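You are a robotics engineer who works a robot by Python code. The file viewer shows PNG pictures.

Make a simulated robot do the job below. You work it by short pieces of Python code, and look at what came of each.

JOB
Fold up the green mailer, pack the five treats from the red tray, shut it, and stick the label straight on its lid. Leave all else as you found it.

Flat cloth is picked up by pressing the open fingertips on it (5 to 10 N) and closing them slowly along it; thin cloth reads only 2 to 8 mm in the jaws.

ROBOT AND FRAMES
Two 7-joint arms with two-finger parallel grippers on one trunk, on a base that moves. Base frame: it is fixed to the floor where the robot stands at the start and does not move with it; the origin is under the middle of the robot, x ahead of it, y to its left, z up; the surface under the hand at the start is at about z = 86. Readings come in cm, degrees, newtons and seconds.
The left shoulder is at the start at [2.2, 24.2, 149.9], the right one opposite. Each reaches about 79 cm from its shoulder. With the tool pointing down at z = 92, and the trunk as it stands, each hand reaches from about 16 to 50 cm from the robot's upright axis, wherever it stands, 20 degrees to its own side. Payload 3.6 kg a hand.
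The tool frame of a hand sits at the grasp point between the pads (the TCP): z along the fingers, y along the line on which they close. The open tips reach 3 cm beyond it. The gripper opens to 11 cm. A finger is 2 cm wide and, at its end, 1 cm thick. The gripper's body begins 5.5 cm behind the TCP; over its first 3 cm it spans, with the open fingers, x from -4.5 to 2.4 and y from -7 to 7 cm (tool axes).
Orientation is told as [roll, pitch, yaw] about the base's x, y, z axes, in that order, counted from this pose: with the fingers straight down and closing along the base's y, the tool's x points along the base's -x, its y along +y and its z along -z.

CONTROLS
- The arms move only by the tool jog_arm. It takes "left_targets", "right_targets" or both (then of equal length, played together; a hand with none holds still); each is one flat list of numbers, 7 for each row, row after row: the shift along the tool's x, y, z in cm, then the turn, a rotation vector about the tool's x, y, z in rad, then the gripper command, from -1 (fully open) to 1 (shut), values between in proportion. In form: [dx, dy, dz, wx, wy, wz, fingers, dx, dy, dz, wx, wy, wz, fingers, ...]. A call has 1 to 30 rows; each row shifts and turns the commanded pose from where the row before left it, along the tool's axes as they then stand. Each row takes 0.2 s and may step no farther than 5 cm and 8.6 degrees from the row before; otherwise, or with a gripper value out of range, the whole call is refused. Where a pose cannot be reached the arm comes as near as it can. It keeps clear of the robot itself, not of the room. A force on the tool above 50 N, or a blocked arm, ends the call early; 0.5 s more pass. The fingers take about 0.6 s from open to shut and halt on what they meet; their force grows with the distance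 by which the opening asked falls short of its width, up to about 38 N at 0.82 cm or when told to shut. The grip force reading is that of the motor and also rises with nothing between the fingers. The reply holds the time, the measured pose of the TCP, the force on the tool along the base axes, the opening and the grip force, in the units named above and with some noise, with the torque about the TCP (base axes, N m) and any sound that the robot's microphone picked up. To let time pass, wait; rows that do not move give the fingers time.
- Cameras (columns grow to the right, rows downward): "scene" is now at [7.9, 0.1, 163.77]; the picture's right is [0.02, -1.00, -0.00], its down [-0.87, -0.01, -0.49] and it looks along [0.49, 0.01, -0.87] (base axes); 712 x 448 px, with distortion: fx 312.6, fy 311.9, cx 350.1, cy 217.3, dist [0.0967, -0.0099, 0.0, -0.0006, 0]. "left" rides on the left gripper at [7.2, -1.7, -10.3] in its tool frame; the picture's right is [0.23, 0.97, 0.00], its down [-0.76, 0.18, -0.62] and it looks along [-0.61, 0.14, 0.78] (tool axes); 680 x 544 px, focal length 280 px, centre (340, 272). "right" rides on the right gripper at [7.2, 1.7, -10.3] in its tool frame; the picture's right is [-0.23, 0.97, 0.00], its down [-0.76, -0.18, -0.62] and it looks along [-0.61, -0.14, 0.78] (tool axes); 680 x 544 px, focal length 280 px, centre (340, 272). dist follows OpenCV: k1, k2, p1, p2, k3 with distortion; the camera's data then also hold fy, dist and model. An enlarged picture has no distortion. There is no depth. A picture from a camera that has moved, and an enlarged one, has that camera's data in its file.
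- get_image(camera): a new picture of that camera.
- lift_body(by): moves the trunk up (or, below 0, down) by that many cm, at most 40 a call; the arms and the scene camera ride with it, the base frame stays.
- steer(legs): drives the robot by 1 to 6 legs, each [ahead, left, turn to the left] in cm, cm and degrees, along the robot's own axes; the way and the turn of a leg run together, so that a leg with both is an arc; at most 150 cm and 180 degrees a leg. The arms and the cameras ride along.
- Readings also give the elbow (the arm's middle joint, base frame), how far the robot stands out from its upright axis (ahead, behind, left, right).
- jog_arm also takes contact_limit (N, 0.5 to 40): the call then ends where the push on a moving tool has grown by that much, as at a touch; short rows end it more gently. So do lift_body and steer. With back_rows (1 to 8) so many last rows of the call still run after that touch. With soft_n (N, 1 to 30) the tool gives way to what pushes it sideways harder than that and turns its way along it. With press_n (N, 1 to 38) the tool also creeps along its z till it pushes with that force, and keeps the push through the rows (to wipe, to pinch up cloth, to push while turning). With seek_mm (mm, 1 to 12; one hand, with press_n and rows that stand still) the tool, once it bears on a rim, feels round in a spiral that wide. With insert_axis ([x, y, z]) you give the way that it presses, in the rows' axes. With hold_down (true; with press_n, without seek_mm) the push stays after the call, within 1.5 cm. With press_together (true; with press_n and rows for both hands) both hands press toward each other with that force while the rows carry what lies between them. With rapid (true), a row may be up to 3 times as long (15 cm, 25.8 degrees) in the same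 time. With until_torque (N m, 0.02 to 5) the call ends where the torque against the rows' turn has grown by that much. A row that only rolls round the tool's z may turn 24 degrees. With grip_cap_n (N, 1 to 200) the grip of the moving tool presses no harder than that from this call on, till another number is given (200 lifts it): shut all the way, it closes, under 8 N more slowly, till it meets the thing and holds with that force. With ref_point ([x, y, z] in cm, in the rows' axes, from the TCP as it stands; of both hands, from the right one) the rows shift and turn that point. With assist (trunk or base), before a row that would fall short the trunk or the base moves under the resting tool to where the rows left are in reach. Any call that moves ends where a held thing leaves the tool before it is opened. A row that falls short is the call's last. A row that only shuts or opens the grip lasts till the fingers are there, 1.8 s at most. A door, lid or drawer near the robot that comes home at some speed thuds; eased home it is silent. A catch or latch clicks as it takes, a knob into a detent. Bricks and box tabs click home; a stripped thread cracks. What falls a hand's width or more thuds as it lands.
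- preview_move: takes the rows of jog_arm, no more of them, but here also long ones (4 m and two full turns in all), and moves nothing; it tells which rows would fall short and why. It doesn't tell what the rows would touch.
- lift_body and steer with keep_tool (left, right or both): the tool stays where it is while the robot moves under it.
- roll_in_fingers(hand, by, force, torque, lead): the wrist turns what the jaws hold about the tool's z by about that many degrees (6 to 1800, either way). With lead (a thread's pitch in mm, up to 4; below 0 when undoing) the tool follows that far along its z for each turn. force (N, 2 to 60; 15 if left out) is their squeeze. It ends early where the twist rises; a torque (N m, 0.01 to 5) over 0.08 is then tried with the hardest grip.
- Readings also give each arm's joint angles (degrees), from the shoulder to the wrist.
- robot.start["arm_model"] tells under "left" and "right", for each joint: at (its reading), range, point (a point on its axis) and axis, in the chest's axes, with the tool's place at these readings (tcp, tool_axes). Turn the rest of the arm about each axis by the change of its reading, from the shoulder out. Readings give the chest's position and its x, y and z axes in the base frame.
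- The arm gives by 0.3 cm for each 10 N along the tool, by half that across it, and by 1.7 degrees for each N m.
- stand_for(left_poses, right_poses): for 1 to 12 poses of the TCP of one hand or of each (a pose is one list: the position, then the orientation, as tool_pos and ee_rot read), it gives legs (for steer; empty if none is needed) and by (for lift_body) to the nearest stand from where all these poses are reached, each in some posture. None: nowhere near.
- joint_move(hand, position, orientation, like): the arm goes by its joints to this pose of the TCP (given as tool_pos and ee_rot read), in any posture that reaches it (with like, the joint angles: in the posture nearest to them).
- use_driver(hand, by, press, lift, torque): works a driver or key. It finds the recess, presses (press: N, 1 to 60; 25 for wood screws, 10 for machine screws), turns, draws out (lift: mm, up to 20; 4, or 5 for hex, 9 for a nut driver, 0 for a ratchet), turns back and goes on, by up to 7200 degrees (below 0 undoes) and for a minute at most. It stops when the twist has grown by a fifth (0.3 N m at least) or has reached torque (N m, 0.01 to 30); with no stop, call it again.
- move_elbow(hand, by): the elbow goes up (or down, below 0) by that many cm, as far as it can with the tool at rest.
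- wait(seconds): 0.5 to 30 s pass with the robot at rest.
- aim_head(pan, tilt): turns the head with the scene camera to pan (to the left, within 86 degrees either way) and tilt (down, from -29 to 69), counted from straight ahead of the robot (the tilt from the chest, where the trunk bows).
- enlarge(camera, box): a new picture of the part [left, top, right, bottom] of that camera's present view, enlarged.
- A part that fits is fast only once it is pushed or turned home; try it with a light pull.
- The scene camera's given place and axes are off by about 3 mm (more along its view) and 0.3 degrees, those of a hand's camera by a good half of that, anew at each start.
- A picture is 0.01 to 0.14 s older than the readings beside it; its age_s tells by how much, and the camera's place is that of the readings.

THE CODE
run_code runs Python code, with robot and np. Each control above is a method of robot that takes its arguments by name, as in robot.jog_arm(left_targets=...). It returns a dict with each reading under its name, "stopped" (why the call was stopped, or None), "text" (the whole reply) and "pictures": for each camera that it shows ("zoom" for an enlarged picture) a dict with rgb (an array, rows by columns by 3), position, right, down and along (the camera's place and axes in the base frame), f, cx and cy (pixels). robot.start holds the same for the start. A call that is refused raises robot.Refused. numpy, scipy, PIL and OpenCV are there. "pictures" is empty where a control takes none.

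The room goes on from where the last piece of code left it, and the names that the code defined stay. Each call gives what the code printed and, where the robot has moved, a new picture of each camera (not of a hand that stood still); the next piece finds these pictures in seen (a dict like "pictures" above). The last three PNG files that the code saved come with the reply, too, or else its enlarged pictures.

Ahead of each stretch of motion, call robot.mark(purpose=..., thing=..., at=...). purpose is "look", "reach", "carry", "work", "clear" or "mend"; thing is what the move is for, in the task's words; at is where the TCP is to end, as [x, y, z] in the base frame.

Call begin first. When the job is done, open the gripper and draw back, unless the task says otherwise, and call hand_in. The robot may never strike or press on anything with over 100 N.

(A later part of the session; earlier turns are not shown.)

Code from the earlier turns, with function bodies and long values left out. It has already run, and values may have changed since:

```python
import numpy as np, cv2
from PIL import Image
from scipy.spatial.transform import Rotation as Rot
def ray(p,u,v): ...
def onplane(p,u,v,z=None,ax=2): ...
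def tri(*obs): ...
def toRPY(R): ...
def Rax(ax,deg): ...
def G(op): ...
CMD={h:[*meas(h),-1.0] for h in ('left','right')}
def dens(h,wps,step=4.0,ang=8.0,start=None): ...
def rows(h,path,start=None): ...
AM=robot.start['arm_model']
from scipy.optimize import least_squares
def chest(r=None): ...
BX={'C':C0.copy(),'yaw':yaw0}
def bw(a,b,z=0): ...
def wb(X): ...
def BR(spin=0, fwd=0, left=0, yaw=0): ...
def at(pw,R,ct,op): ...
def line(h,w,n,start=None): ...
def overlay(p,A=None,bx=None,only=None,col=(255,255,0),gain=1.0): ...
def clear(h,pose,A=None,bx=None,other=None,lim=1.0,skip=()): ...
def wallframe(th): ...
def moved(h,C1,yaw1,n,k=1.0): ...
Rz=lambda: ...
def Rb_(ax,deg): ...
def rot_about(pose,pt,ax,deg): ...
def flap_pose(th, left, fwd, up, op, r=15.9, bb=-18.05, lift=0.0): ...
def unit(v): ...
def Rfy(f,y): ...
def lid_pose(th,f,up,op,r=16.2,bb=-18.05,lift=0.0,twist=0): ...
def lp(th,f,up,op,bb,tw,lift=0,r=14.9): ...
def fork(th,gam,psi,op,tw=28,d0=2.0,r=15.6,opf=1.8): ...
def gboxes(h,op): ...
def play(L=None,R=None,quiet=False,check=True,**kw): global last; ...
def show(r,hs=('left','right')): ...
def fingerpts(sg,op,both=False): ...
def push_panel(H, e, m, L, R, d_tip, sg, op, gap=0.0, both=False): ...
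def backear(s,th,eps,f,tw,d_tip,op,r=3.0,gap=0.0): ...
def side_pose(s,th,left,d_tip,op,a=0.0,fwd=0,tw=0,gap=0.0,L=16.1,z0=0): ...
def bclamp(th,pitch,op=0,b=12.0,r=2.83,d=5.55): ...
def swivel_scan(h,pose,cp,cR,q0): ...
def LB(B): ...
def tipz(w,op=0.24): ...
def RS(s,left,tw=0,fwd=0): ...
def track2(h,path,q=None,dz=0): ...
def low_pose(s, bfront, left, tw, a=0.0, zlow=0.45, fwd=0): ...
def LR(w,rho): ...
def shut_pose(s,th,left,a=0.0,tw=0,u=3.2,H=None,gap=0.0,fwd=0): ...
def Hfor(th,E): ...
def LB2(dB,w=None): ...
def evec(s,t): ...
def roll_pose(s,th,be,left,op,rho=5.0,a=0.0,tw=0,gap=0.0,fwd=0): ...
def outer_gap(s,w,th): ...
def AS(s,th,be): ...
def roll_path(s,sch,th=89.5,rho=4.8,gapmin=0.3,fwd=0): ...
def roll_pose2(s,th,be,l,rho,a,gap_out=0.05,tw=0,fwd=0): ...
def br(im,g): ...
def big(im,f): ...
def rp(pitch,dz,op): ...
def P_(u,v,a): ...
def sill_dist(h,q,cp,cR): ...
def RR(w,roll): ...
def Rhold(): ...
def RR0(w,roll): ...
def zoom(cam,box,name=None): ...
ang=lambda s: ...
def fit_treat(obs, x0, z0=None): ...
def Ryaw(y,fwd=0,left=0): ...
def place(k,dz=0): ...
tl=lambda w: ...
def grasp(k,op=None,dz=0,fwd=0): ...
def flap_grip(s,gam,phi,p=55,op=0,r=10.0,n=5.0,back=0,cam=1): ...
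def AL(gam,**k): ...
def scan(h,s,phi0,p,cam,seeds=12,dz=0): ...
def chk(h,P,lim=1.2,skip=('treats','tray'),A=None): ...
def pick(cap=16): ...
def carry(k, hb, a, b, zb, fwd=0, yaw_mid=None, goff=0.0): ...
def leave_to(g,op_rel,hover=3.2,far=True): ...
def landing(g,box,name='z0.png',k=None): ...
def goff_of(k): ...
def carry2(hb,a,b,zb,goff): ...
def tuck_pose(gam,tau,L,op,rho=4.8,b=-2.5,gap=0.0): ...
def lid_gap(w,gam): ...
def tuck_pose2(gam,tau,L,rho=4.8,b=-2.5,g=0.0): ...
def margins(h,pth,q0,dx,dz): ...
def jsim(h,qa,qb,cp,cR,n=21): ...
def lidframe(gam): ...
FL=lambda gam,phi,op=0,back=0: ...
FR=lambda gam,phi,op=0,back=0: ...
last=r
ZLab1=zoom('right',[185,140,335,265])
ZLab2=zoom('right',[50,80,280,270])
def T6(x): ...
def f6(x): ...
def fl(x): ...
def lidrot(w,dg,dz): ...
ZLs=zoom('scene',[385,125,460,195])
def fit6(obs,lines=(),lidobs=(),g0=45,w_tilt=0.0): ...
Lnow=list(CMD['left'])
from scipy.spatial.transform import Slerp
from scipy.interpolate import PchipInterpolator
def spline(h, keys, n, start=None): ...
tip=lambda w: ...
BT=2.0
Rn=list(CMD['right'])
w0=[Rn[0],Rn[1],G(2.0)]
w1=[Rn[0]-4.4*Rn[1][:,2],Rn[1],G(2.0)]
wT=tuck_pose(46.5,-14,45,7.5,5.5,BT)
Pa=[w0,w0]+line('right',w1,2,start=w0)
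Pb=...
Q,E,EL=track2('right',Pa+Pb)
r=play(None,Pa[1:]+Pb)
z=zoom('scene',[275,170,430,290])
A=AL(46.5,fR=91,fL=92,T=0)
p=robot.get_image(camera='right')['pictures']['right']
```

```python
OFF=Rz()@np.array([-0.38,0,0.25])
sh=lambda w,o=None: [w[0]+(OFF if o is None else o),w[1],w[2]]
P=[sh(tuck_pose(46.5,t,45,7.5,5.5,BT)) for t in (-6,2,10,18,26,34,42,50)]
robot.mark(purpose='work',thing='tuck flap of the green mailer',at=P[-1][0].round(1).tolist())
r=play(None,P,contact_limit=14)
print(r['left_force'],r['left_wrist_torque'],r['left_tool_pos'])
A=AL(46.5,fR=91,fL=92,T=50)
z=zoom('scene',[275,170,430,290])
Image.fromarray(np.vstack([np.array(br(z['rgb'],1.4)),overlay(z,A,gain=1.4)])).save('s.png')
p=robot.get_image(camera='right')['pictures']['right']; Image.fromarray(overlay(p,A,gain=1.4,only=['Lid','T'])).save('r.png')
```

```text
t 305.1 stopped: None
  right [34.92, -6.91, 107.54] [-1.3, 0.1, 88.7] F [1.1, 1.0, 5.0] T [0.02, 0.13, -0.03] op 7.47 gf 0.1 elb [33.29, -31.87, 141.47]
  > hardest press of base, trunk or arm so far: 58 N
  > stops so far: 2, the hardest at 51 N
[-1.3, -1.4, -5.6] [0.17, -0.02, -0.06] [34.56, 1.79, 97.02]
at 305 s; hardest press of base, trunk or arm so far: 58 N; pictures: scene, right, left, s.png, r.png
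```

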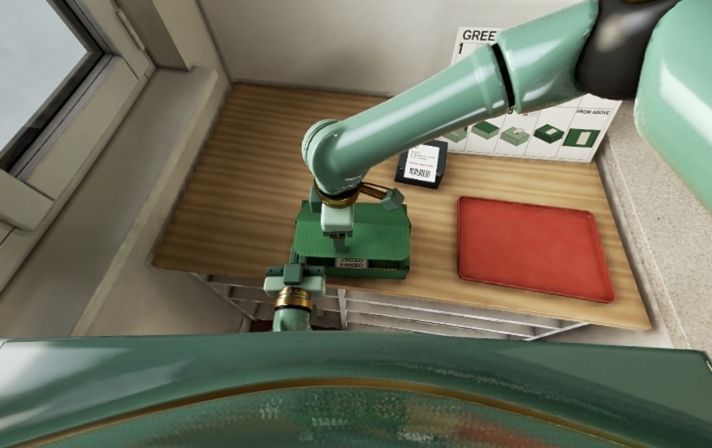

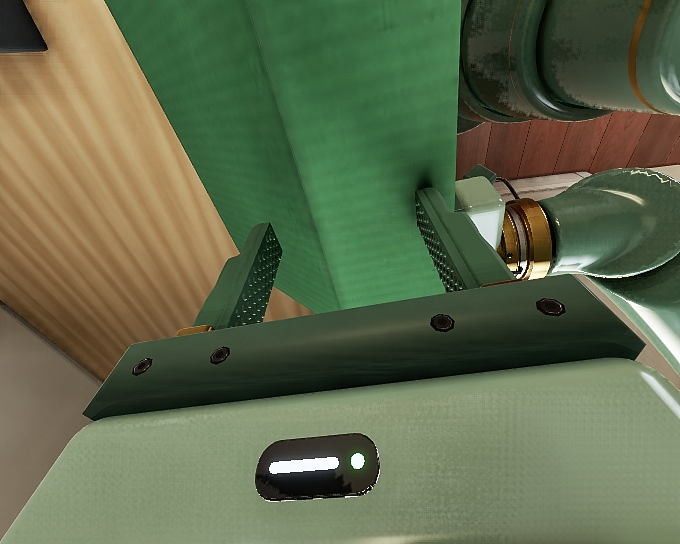

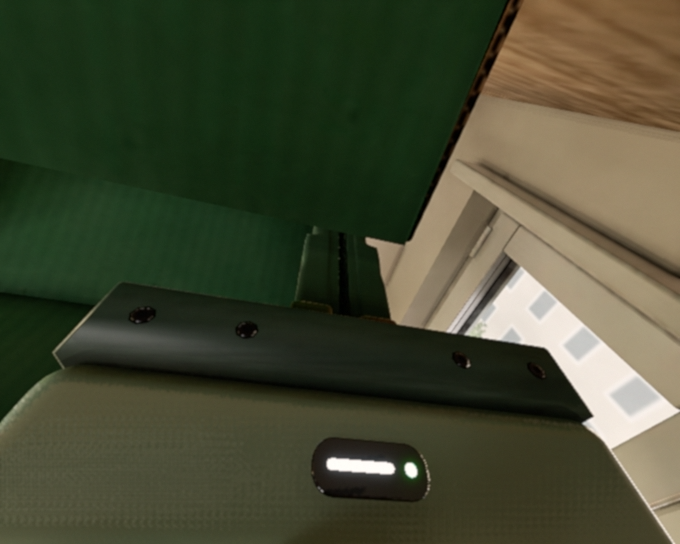

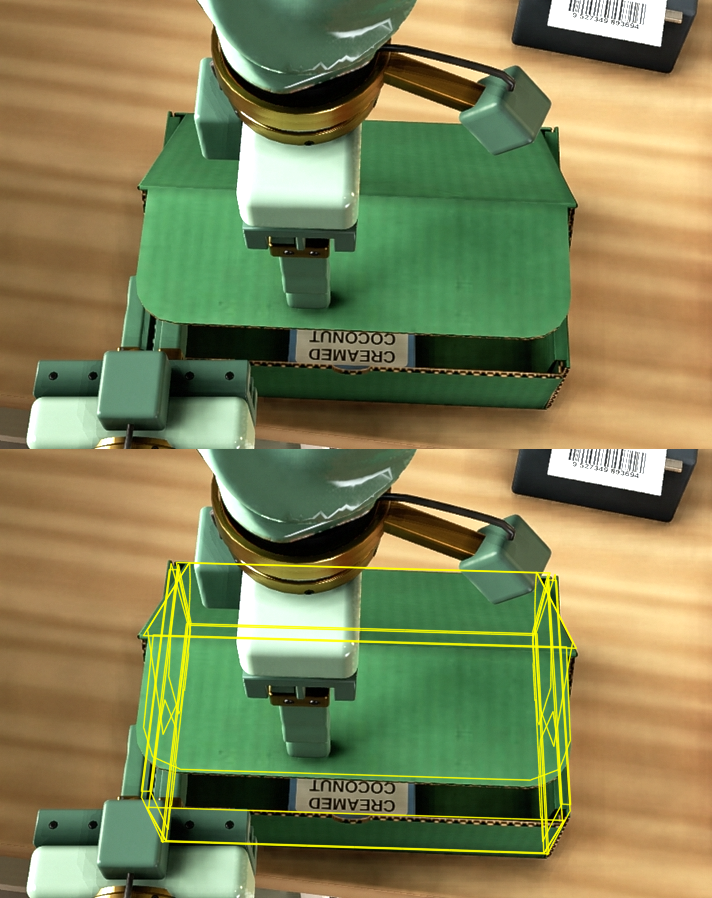

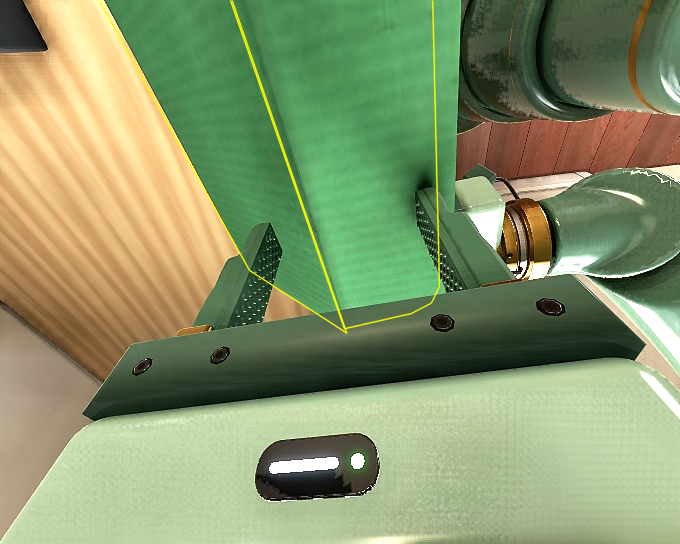

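```python
def triline(Ls,x0):
    ax=Rz()[:,1]
    def fl(x):
        P0=bw(x[0],0,x[1]); e=[]
        for p,u,v in Ls:
            o,d=ray(p,u,v); n=np.cross(d,ax); n/=np.linalg.norm(n); e.append((P0-o)@n)
        return e
    s=least_squares(fl,x0); return s.x.round(2),np.round(s.fun,2)
pl=robot.get_image(camera='left')['pictures']['left']
print('tip',triline([(p,460,20),(p,456,170),(z,200,326),(z,500,338)],[-10,18]))
print('crease',triline([(p,245,20),(p,290,165),(z,180,189),(z,500,202),(pl,20,295),(pl,90,304)],[-3,18]))
print('front top outer',triline([(z,270,367),(z,520,376),(pl,20,163),(pl,300,222)],[-8,7.5]))
print('hinge',triline([(p,115,20),(p,215,205),(z,200,114),(z,430,121)],[8,8]))
print(wb(tip(CMD['right'])),wb(CMD['right'][0]+CMD['right'][1]@[0,3.75,3]))
```

```text
tip (array([-10.73,  18.24]), array([ 0.02, -0.02, -0.06,  0.06]))
crease (array([-3.35, 18.55]), array([-0.01, -0.16, -0.02,  0.17, -0.07,  0.02]))
front top outer (array([-8.87,  7.77]), array([-0.03,  0.03, -0.05,  0.05]))
hinge (array([ 1.01, 18.89]), array([ 0.03, -0.04, -0.01,  0.02]))
[-5.04401122  2.         18.26101724] [-8.79272619  2.         18.16285368]
at 305 s; hardest press of base, trunk or arm so far: 58 N; pictures: none, as the robot has not moved
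```

```python
OFF=Rz()@np.array([-0.40,0,0.12])
P=[sh(tuck_pose2(46.5,t,L,rho=rho,b=BT,g=g)) for t,L,rho,g in ((58,44,5.4,0.9),(66,43,5.2,0.6),(74,41.5,5.0,0.4),(82,40,4.8,0.2),(90,38.5,4.8,0.1),(98,37,4.8,0.0))]
for w in P: print(wb(tip(w)).round(2),round((1-w[2])*5.5,2),toRPY(w[1]).round(1) if hasattr(toRPY(w[1]),'round') else toRPY(w[1]),clear('right',w,A=AL(46.5,T=98),other=Lnow,lim=2.5,skip=('treats','tray','T','Lid')))
```

```text
[-4.75  2.   17.47] 7.7 [-2.5  0.  89. ] []
[-4.48  2.   16.88] 7.41 [-3.5  0.  89. ] []
[-4.18  2.   16.41] 7.07 [-5.  0. 89.] []
[-3.89  2.   16.02] 6.6 [-6.5  0.  89. ] []
[-3.55  2.   15.58] 6.41 [-8.  0. 89.] []
[-3.2  2.  15.2] 6.12 [-9.5  0.  89. ] []
at 305 s; hardest press of base, trunk or arm so far: 58 N; pictures: none, as the robot has not moved
```

```python
spec=((58,44,5.4,7.5),(66,43,5.2,7.5),(74,41.5,5.0,7.0),(82,40,4.8,6.6),(90,38.5,4.8,6.6),(98,37,4.8,6.1))
P0=[tuck_pose(46.5,t,L,op,rho,BT) for t,L,rho,op in spec]
print([round(lid_gap(w,46.5)[0],2) for w in P0])
P=[sh(w) for w in P0]
robot.mark(purpose='work',thing='tuck flap of the green mailer',at=P[-1][0].round(1).tolist())
r=play(None,P,contact_limit=14)
print(r['left_force'],r['left_wrist_torque'],r['left_tool_pos'])
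A=AL(46.5,fR=91,fL=92,T=98)
z=zoom('scene',[275,170,430,290])
Image.fromarray(np.vstack([np.array(br(z['rgb'],1.4)),overlay(z,A,gain=1.4)])).save('s.png')
p=robot.get_image(camera='right')['pictures']['right']; Image.fromarray(overlay(p,A,gain=1.4,only=['Lid','T','F'])).save('r.png')
```

```text
[0.76, 0.66, 0.35, 0.2, 0.25, -0.02]
t 306.9 stopped: None
  right [36.08, -7.05, 104.5] [-9.7, 0.3, 88.9] F [1.2, 0.2, 8.2] T [0.04, -0.15, -0.17] op 6.01 gf 3.6 elb [33.31, -30.18, 139.87]
  > hardest press of base, trunk or arm so far: 58 N
  > stops so far: 2, the hardest at 51 N
[0.0, 1.0, -7.8] [0.16, 0.14, 0.2] [34.62, 1.9, 96.94]
at 307 s; hardest press of base, trunk or arm so far: 58 N; pictures: scene, right, s.png, r.png
```

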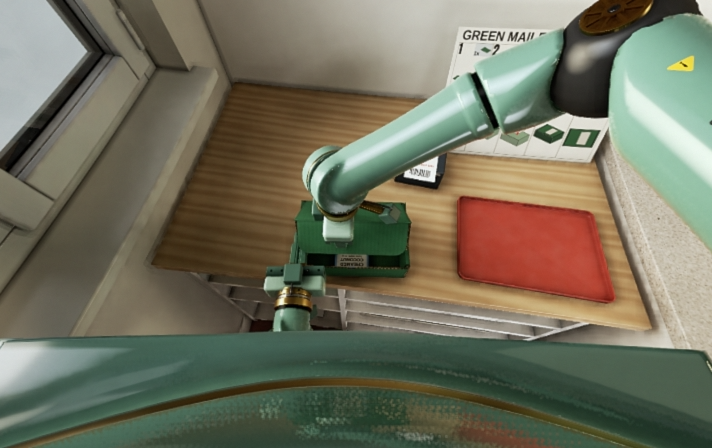

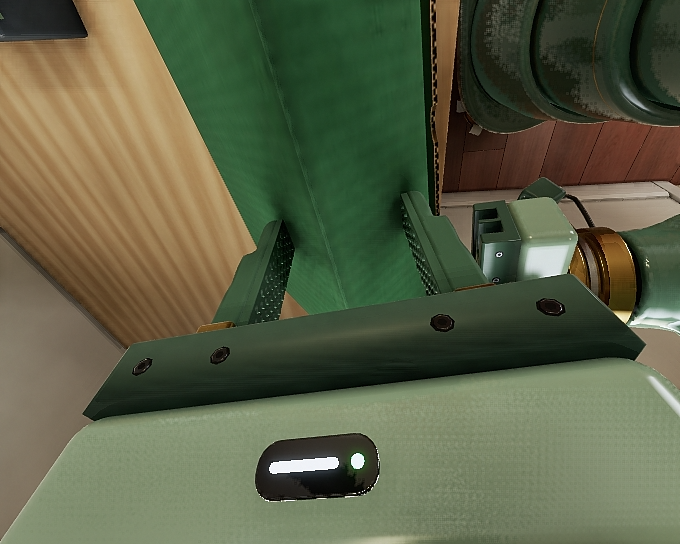

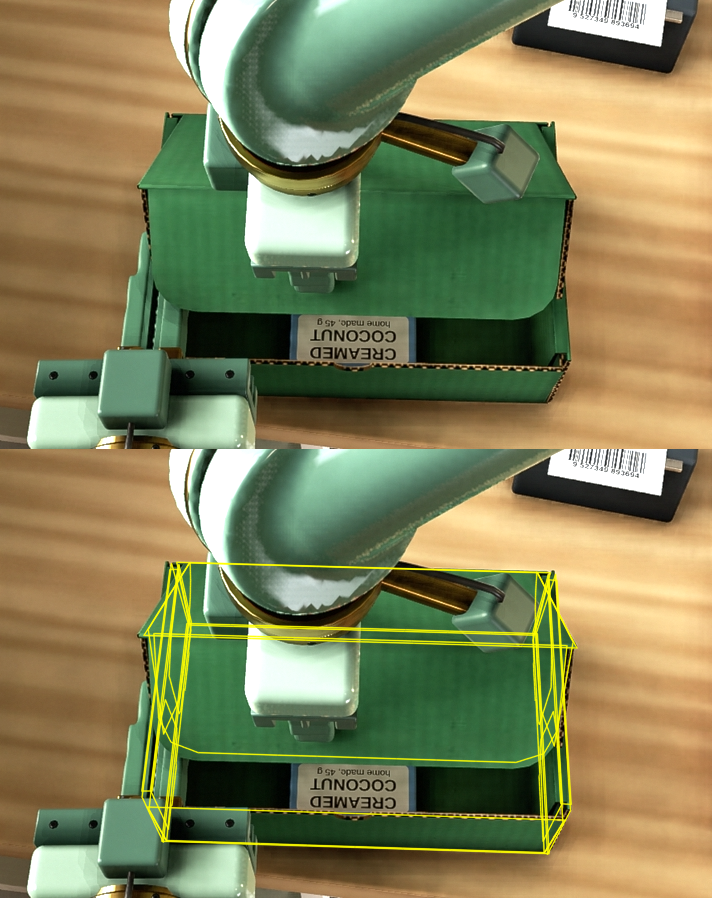

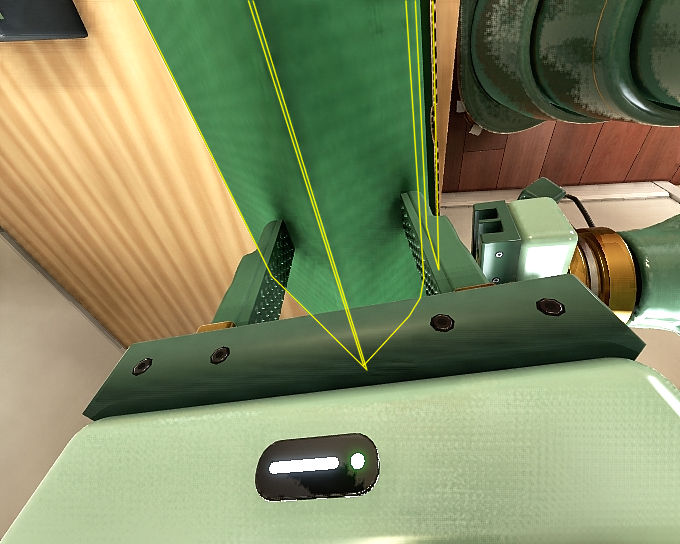

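```python
pl=robot.get_image(camera='left')['pictures']['left']
print('tip',triline([(p,424,30),(p,429,170),(z,200,313),(z,500,320)],[-7,12]))
print('crease',triline([(p,252,20),(p,295,165),(z,180,189),(z,500,196)],[-3,18]))
```

```text
tip (array([-7.66, 12.73]), array([ 0.  , -0.  ,  0.06, -0.06]))
crease (array([-1.87, 15.97]), array([ 0.07, -0.07,  0.07, -0.06]))
at 307 s; hardest press of base, trunk or arm so far: 58 N; pictures: none, as the robot has not moved
```

```python
pts={'nl':[(ZLs,476,666),(ZLab1,1171,664),(ZLab2,1248,689)],'nr':[(ZLs,864,738),(ZLab1,892,407),(ZLab2,843,377)],
'fl':[(ZLs,556,234),(ZLab1,648,932),(ZLab2,785,962)],'fr':[(ZLs,922,297),(ZLab1,309,747),(ZLab2,322,770)]}
LC={}
for k,v in pts.items():
    X,e=tri(*[(p_,u/2,w/2) for p_,u,w in v]); LC[k]=X; print(k,X,e)
for a_,b_ in (('nl','nr'),('fl','fr'),('nl','fl'),('nr','fr')):
    d=LC[b_]-LC[a_]; print(a_,b_,np.linalg.norm(d).round(2),np.degrees(np.arctan2(d[1],d[0])).round(1))
for zz in (93.8,94.1,94.4):
    print(zz,[onplane(ZLs,v[0][1]/2,v[0][2]/2,zz).round(2) for v in pts.values()])
print(ZLab1['position'],ZLab2['position'])
zq=zoom('right',[0,0,100,60]); Image.fromarray(np.array(br(zq['rgb'],1.2))).save('r.png')
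```

```text
nl [ 55.64 -21.77  93.28] [0.07, 0.07, 0.09]
nr [ 54.02 -29.23  93.24] [0.1, 0.08, 0.1]
fl [ 66.87 -24.2   93.33] [0.06, 0.08, 0.08]
fr [ 65.23 -31.69  93.33] [0.08, 0.08, 0.1]
nl nr 7.63 -102.3
fl fr 7.67 -102.4
nl fl 11.49 -12.2
nr fr 11.48 -12.4
93.8 [array([ 55.34, -21.66,  93.8 ]), array([ 53.74, -29.04,  93.8 ]), array([ 66.52, -24.08,  93.8 ]), array([ 64.91, -31.52,  93.8 ])]
94.1 [array([ 55.12, -21.6 ,  94.1 ]), array([ 53.52, -28.95,  94.1 ]), array([ 66.24, -24.01,  94.1 ]), array([ 64.65, -31.41,  94.1 ])]
94.4 [array([ 54.89, -21.54,  94.4 ]), array([ 53.31, -28.85,  94.4 ]), array([ 65.97, -23.94,  94.4 ]), array([ 64.38, -31.3 ,  94.4 ])]
[ 35.62 -48.52 118.78] [ 39.34 -35.8  112.49]
at 307 s; hardest press of base, trunk or arm so far: 58 N; pictures: r.png
```

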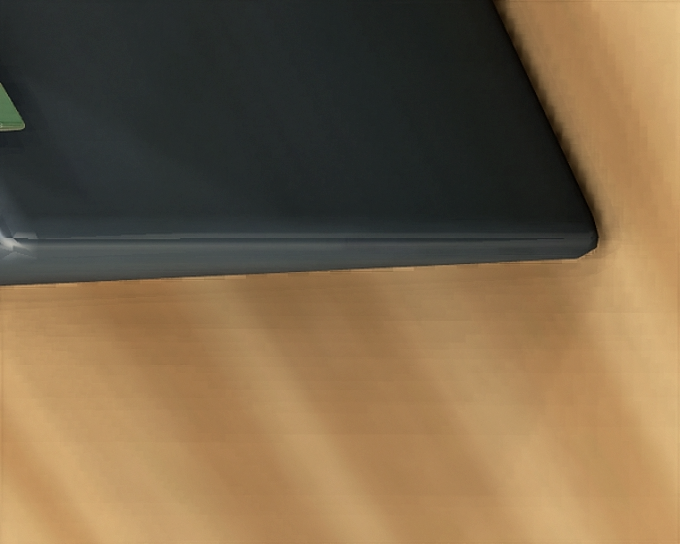

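```python
LY=-12.3; LN=(LC['nl']+LC['nr'])/2; LN[2]=93.28
ul=np.array([np.cos(np.radians(LY)),np.sin(np.radians(LY)),0]); vl=np.array([-ul[1],ul[0],0])
for u_,v_ in ((434,560),(440,530),(936,648),(940,619),(398,520),(985,618)):
    X=onplane(ZLs,u_/2,v_/2,93.2); print(((X-LN)@ul).round(2),((X-LN)@vl).round(2),end=' | ')
print()
def HR(psi,pitch=5,side=1):
    ps,pt=np.radians([psi,pitch]); z=np.array([np.cos(ps)*np.cos(pt),np.sin(ps)*np.cos(pt),-np.sin(pt)]); x=side*np.array([np.sin(ps),-np.cos(ps),0]); return np.c_[x,np.cross(z,x),z]
def HRl(yawl,delta,pitch,side=1):
    # hand heading delta from the label's axis; the pads' plane is pitched about the label's cross axis
    return Rax([0,0,1],yawl)@Rax([0,1,0],pitch)@HR(delta,0,side)
wEnd=sh(tuck_pose(89,100,89,7.5,3,BT)); 
qR=np.array(last['right_joint angles'])
Pclose=[sh(tuck_pose2(g,106,35,b=BT)) for g in (50,60,70)]+[at(bw(-7,BT,8.2),BR(90),[0,0,3],7.5)]
Q,E,EL=track2('right',dens('right',Pclose)); print(Q[-1].round(0),E.max().round(2)); qc=Q[-1]
for side in (1,-1):
  for de in (25,35,45,60,75,90):
    g=at(LN+1.9*ul-1.0*vl*(de>20)-1.5*vl*(de>50),HRl(LY,de,4,side),[0,0,3],2.5)
    pre=[g[0]-5*g[1][:,2],g[1],g[2]]; up=[pre[0]+[0,0,8],g[1],g[2]]
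    pl_=at(bw(-5.75+1.9,-3.4-1.5*(de>50),9.4),HRl(BX['yaw'],de,6,side),[0,0,3],0)
    P1=dens('right',[[Pclose[-1][0]+[0,0,6],None,None],up,pre,g],start=Pclose[-1]); Q1,E1,EL1=track2('right',P1,qc)
    P2=dens('right',[[g[0]+[0,0,6],None,None],[pl_[0]+[0,0,4],pl_[1],None],pl_],start=g); Q2,E2,EL2=track2('right',P2,Q1[-1])
    print(side,de,E1.max().round(1),Q1[-1].round(0),EL1[-1].round(0),E2.max().round(1),Q2[-1].round(0),EL2[-1].round(0))
print(AM['right']['range'],AM['left']['range'])
```

```text
2.55 5.04 | 3.33 5.04 | 2.65 -4.95 | 3.39 -4.96 | 3.39 5.9 | 3.62 -5.83 | 
[  75.   -1. -124.   84.   92.  -65.   23.] 0.0
1 25 0.0 [  48.    9. -141.   35.  -25.  -76.  104.] [ 23. -36. 121.] 0.0 [  46.   13. -137.   81.  -20. -106.   82.] [ 22. -38. 120.]
1 35 0.0 [  44.   11. -135.   26.  -48.  -71.  115.] [ 22. -37. 120.] 0.0 [  46.   19. -134.   81.  -39.  -91.   80.] [ 22. -41. 121.]
1 45 0.7 [  40.    9. -125.   11.  -75.  -69.  132.] [ 21. -36. 118.] 9.4 [  22.   -4. -123.    2.  -72.  -99.  134.] [ 11. -28. 114.]
1 60 2.8 [  42.   15. -111.   11. -105.  -74.  146.] [ 21. -38. 119.] 1.2 [  39.   32. -113.   72. -101.  -60.   99.] [ 18. -48. 121.]
1 75 5.4 [ 41.  17. -79.  11. -13.  78. -66.] [ 22. -40. 121.] 3.9 [ 26.  30. -80.  60. -11.  60. -73.] [ 15. -47. 118.]
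1 90 8.6 [ 46.  18. -97.  11.  -9.  85. -66.] [ 23. -40. 122.] 6.8 [  39.   21. -100.   40.  -14.   85.  -78.] [ 20. -42. 120.]
-1 25 0.0 [ 27.  13. -60.  35.  47.  49.  67.] [ 17. -38. 116.] 0.0 [ -6.  18. -53.  81.  52.  39.  34.] [  0. -40. 113.]
-1 35 0.0 [ 23.   3.  -3.  26. 163. -52. -48.] [ 17. -35. 116.] 0.0 [-17.   3. -19.  81. 151. -29. -51.] [ -5. -34. 113.]
-1 45 0.7 [ 32.   6. -10.  11. 164. -64. -39.] [ 21. -36. 118.] 0.0 [-12.  10. -25.  79. 150. -34. -39.] [ -2. -38. 113.]
-1 60 2.8 [ 35.  12. -22.  11. 163. -72. -26.] [ 21. -38. 119.] 1.2 [ -3.  19. -30.  72. 151. -50. -24.] [  3. -42. 113.]
-1 75 5.4 [ 38.  15. -31.  11. 163. -79. -17.] [ 22. -40. 121.] 3.9 [  8.  19. -34.  60. 153. -69. -13.] [  8. -42. 114.]
-1 90 8.6 [ 41.  16. -39.  11. 163. -86. -11.] [ 23. -40. 122.] 6.8 [ 20.  14. -35.  40. 156. -95.  -4.] [ 14. -39. 115.]
[[-66.0, 170.0], [-23.0, 147.0], [-147.0, 147.0], [2.0, 144.0], [-164.0, 164.0], [-164.0, 164.0], [-172.0, 172.0]] [[-66.0, 170.0], [-23.0, 147.0], [-147.0, 147.0], [2.0, 144.0], [-164.0, 164.0], [-164.0, 164.0], [-172.0, 172.0]]
at 307 s; hardest press of base, trunk or arm so far: 58 N; pictures: none, as the robot has not moved
```

```python
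wPl=at(bw(-5.75+1.5,-3.4,9.4),HRl(BX['yaw'],30,6,1),[0,0,3],0)
Ln=list(CMD['left']); Rnow=list(CMD['right'])
l0=[Ln[0]+Rz()@[0,0.15,-0.3],Ln[1],G(1.5)]; l1=[l0[0]-6.0*Ln[1][:,2]+[0,0.2,-0.5],Ln[1],G(1.5)]
print(wb(tip(Ln)).round(1),wb(tip(l1)).round(1))
Ac=AL(90,fR=90,fL=90,T=90)
for spin,fwd,left in ((0,25,-25),(-30,25,-25),(30,25,-25),(-60,20,-25),(-90,20,-20),(0,10,-30),(-45,10,-20)):
    Rl=BR(spin,fwd,left); wp=at(bw(4.3,-2.4,8.1),Rl,[0,0,3],0); ww=at(bw(-1,17,18),Rl,[0,0,3],0); wn=at(bw(-4.3,-2.4,8.1),Rl,[0,0,3],0)
    P=[l0,l1]+dens('left',[ww,[wp[0]+[0,0,4],None,None],wp,wn],start=l1); Q,E,EL=track2('left',P)
    print(spin,fwd,left,'E',E.max().round(1),Q[-4].round(0),Q[-1].round(0),'elb y',EL[:,1].max().round(0),'J6',Q[:,5].min().round(0),clear('left',wp,A=Ac,other=wPl,lim=6,skip=('treats','tray','Lid','B','T','F','fL','fR','R1','R2','R3','L1','L2','L3','eBL','eBR','eFL','eFR'))[:3], wb(wp[0]+Rl@[7.2,-1.7,-10.3]).round(0))
```

```text
[-2.2 11.  10.7] [-8.2 11.2 10.2]
0 25 -25 E 0.0 [ 35.  17. -71.  83.  44. -56.  73.] [ 25.  22. -71.  99.  33. -64.  84.] elb y 40.0 J6 -72.0 [('u-', 'o.f-', 5.8), ('body', 'o.f-', 5.7), ('cam', 'o.u-', 5.8)] [-8.  2. 17.]
-30 25 -25 E 0.0 [ 43.  18. -82.  83.  45. -51.  51.] [ 33.  23. -82.  99.  33. -61.  63.] elb y 40.0 J6 -72.0 [('u-', 'o.f+', 5.9), ('body', 'o.f+', 5.0), ('u-', 'o.f-', 5.6)] [-7.  5. 15.]
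30 25 -25 E 0.0 [ 28.  13. -60.  83.  43. -61.  94.] [ 16.  18. -61.  99.  33. -67. 104.] elb y 38.0 J6 -72.0 [('body', 'o.f-', 6.0), ('cam', 'o.u-', 5.7), ('cam', 'o.body', 4.6)] [-7. -1. 19.]
-60 20 -25 E 0.0 [ 54.  18. -96.  80.  55. -45.  26.] [ 46.  23. -95.  98.  41. -57.  41.] elb y 40.0 J6 -72.0 [('body', 'o.f+', 5.3), ('body', 'o.f-', 4.5), ('body', 'o.u-', 5.6)] [-4.  8. 16.]
-90 20 -20 E 0.0 [  60.   15. -104.   80.   55.  -49.    6.] [  53.   20. -104.   97.   43.  -61.   22.] elb y 40.0 J6 -72.0 [('body', 'o.f+', 5.2), ('u-', 'o.f-', 5.7), ('body', 'o.f-', 4.2)] [-1.  9. 17.]
0 10 -30 E 0.0 [ 41.  15. -71.  73.  73. -58.  60.] [ 33.  23. -73.  93.  60. -62.  75.] elb y 39.0 J6 -72.0 [] [-5.  3. 19.]
-45 10 -20 E 0.0 [ 50.  13. -83.  73.  70. -63.  31.] [ 43.  19. -86.  93.  59. -69.  48.] elb y 39.0 J6 -72.0 [('body', 'o.f-', 5.7)] [-4.  6. 18.]
at 307 s; hardest press of base, trunk or arm so far: 58 N; pictures: none, as the robot has not moved
```

```python
RLp=BR(0,15,-15)
l1=[l0[0]-5.0*Ln[1][:,2]+[0,0.3,-0.4],Ln[1],G(1.5)]
wLw=at(bw(-3,16,15),RLp,[0,0,3],0.0)
PLa=[[Ln[0],Ln[1],G(1.5)]]+line('left',l1,3,start=[Ln[0],Ln[1],G(1.5)])
PLb=spline('left',[(0.3,bw(-7,15,11),None,1.5),(1,tip(wLw),RLp,0.0)],10,start=l1)
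A=AL(47.3,fR=91,fL=91,T=95)
for i,w in enumerate(PLa+PLb): print(i,wb(tip(w)).round(1),clear('left',w,A=A,other=Rnow,lim=1.6,skip=('treats','tray')))
Q,E,EL=track2('left',PLa+PLb); print(Q[::3].round(0),E.max().round(2),EL[::2].round(0)); print(sill_dist('left',Q[-1],*chest()))
print(robot.preview_move(left_targets=rows('left',PLa+PLb))['text'])
```

```text
max step 1.75 max ang 7.3
0 [-2.2 11.  10.7] [('u-', 'T', 0.4), ('f+', 'fL', 0.6), ('f-', 'fL', 0.9), ('u+', 'fL', 0.6), ('u-', 'fL', 0.9)]
1 [-3.8 11.1 10.5] [('f-', 'T', 1.4), ('u-', 'T', 0.7), ('f+', 'fL', 0.7), ('f-', 'fL', 0.7), ('u+', 'fL', 1.1), ('u-', 'fL', 1.1)]
2 [-5.5 11.2 10.4] [('f-', 'T', 1.1), ('u-', 'T', 1.0), ('f+', 'fL', 0.9), ('f-', 'fL', 0.6), ('f+', 'L1', 1.6), ('f+', 'L2', 1.6), ('f+', 'L3', 1.6)]
3 [-7.2 11.3 10.3] [('f-', 'T', 1.4), ('f+', 'L1', 1.5), ('f+', 'L2', 1.4), ('f+', 'L3', 1.5)]
4 [-7.2 12.9 10.5] []
5 [-7.1 14.3 10.7] []
6 [-7. 15. 11.] []
7 [-6.8 15.3 11.4] []
8 [-6.5 15.5 11.8] []
9 [-6.  15.6 12.3] []
10 [-5.4 15.8 12.9] []
11 [-4.7 15.9 13.5] []
12 [-3.9 16.  14.2] []
13 [-3. 16. 15.] []
[[ -4.  17. -56.  82. -79. -67. 138.]
 [-10.  19. -57.  85. -81. -71. 141.]
 [-11.  34. -54. 109. -45. -59. 111.]
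 [  1.  43. -54. 122.   4. -67.  90.]
 [ 19.  45. -53. 120.  52. -80.  80.]] 0.0 [[  1.  22. 113.]
 [ -1.  23. 113.]
 [ -2.  26. 115.]
 [ -2.  31. 117.]
 [  2.  34. 118.]
 [  6.  35. 120.]
 [ 11.  36. 122.]]
(np.float64(15.233375928166609), np.float64(35.276375339242875))
every row is in reach
at 307 s; hardest press of base, trunk or arm so far: 58 N; pictures: scene
```

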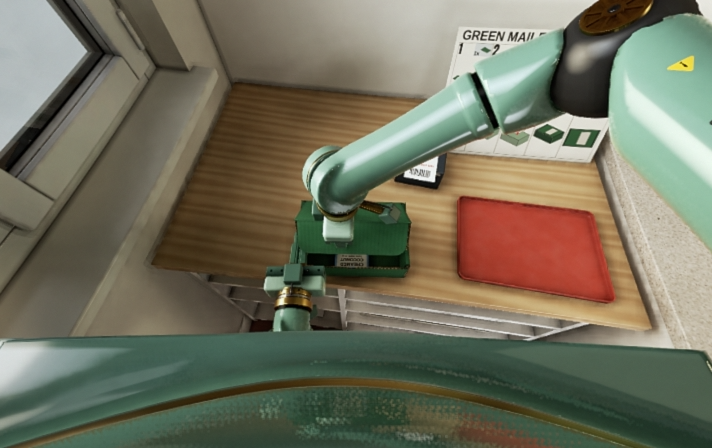

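```python
PLa[1][0]=PLa[1][0]+[0,0,-0.35]; PLa[2][0]=PLa[2][0]+[0,0,-0.2]
robot.mark(purpose='clear',thing='left side flap of the lid',at=wLw[0].round(1).tolist())
r=play(PLa+PLb,None)
print(r['left_joint angles'],r['right_force'],r['right_wrist_torque'],r['right_tool_pos'])
A=AL(47.5,fR=91,fL=91,T=95)
z=zoom('scene',[275,170,430,290])
Image.fromarray(np.vstack([np.array(br(z['rgb'],1.4)),overlay(z,A,gain=1.4)])).save('s.png')
pl=robot.get_image(camera='left')['pictures']['left']; Image.fromarray(np.hstack([np.array(br(pl['rgb'],1.4)),overlay(pl,A,gain=1.4,only=['Lid','T','F','fL','L1'])])).save('l.png')
```

```text
Traceback (most recent call last):
  File "code222", line 1, in <module>
    PLa[1][0]=PLa[1][0]+[0,0,-0.35]; PLa[2][0]=PLa[2][0]+[0,0,-0.2]
    ~~~~~~^^^
TypeError: 'tuple' object does not support item assignment
at 307 s; hardest press of base, trunk or arm so far: 58 N; pictures: none, as the robot has not moved
```

```python
PLa=[list(w) for w in PLa]
PLa[1][0]=PLa[1][0]+[0,0,-0.35]; PLa[2][0]=PLa[2][0]+[0,0,-0.2]
robot.mark(purpose='clear',thing='left side flap of the lid',at=wLw[0].round(1).tolist())
r=play(PLa+PLb,None)
print(r['left_joint angles'],r['right_force'],r['right_wrist_torque'],r['right_tool_pos'])
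A=AL(47.5,fR=91,fL=91,T=95)
z=zoom('scene',[275,170,430,290])
Image.fromarray(np.vstack([np.array(br(z['rgb'],1.4)),overlay(z,A,gain=1.4)])).save('s.png')
pl=robot.get_image(camera='left')['pictures']['left']; Image.fromarray(np.hstack([np.array(br(pl['rgb'],1.4)),overlay(pl,A,gain=1.4,only=['Lid','T','F','fL','L1'])])).save('l.png')
```

```text
t 310.6 stopped: None
  left [36.29, 7.59, 104.04] [-15.2, -15.2, -0.7] F [-0.7, 0.4, -0.4] T [0.02, 0.0, 0.02] op 0.0 gf 30.2 elb [12.68, 34.11, 120.94]
  > hardest press of base, trunk or arm so far: 58 N
  > stops so far: 2, the hardest at 51 N
[20.3, 41.2, -47.1, 115.7, 66.3, -89.0, 75.5] [-1.5, -1.1, 4.8] [0.0, -0.02, 0.06] [35.9, -7.13, 104.24]
at 311 s; hardest press of base, trunk or arm so far: 58 N; pictures: scene, left, s.png, l.png
```

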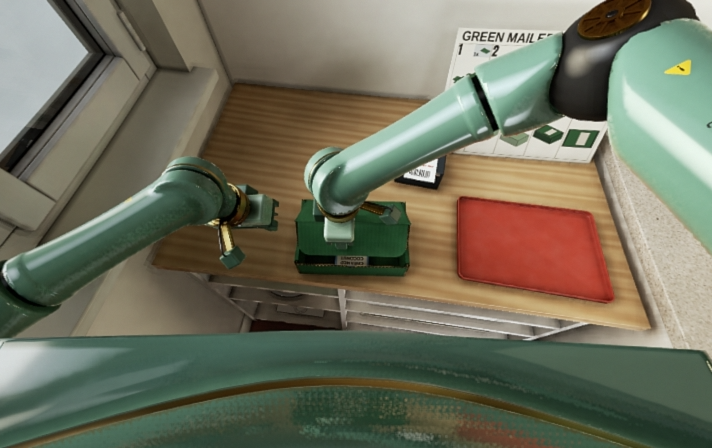

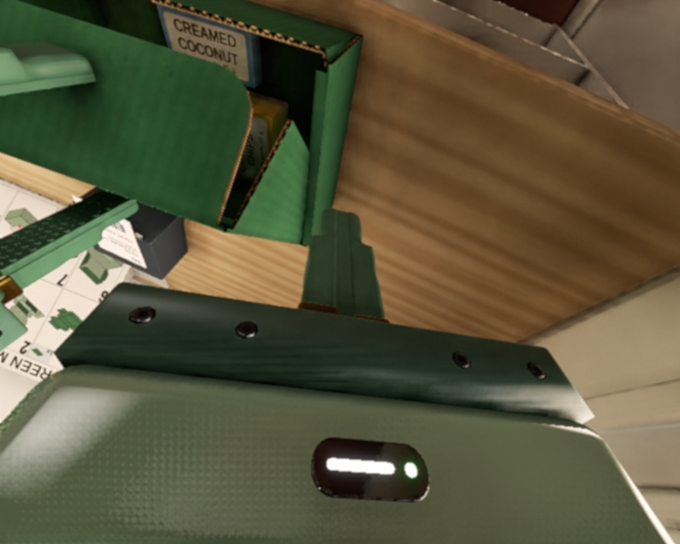

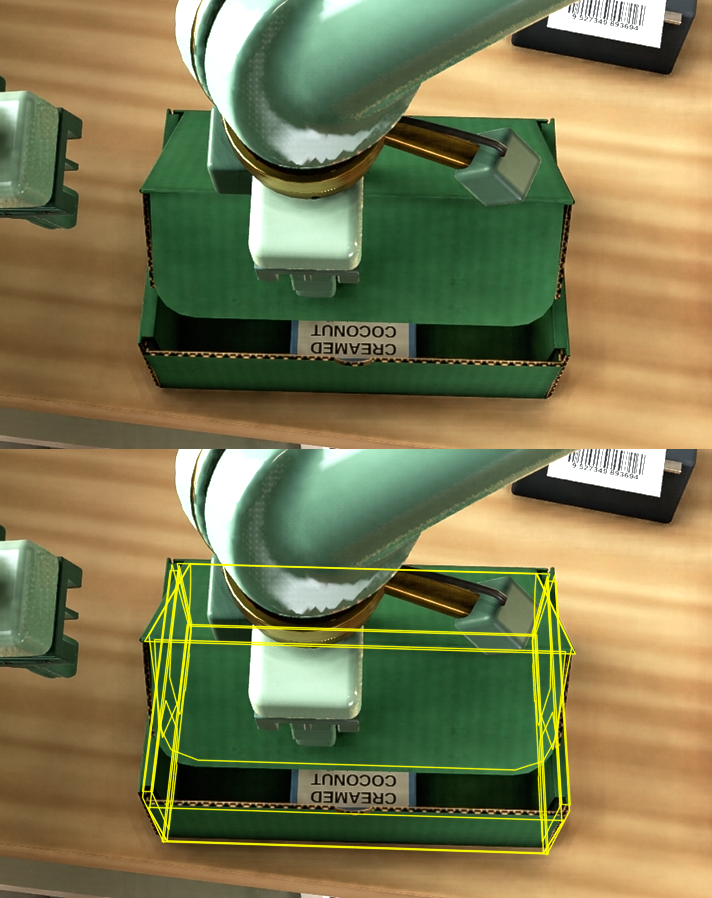

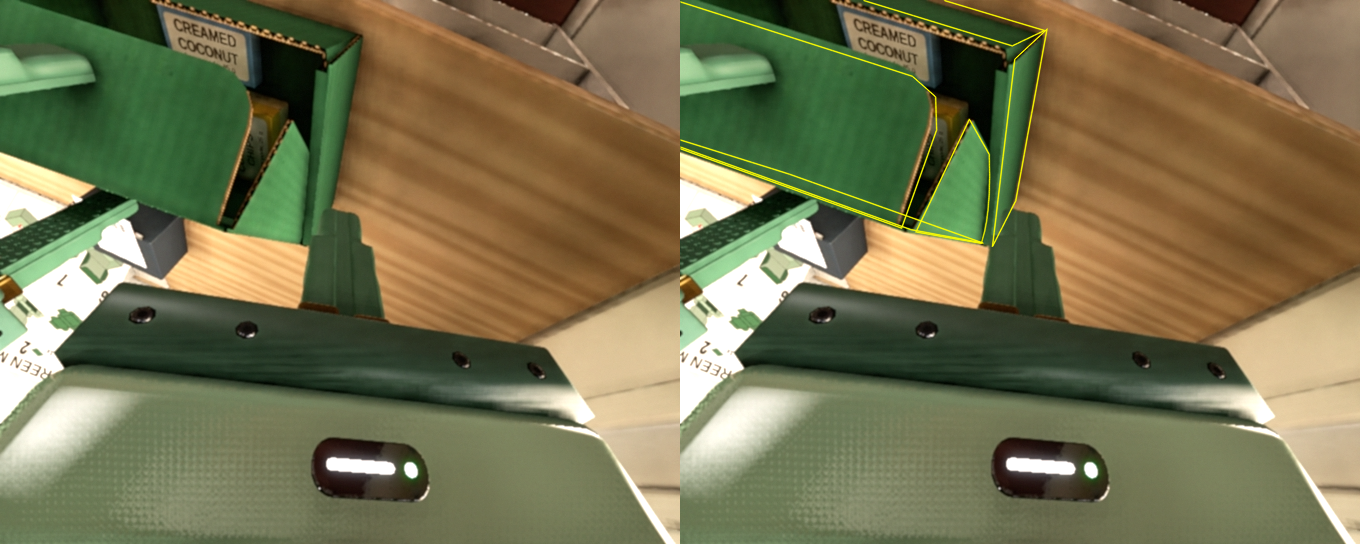

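```python
zl=zoom('left',[130,0,400,260]); Image.fromarray(np.array(big(br(zl['rgb'],1.6),2))).save('l.png')
z=zoom('scene',[285,190,420,285]); Image.fromarray(np.array(big(br(z['rgb'],1.4),2))).save('s.png')
pr=robot.get_image(camera='right')['pictures']['right']; Image.fromarray(np.array(big(br(pr['rgb'],1.4),2))).save('r.png')
```

```text
at 311 s; hardest press of base, trunk or arm so far: 58 N; pictures: l.png, s.png, r.png
```

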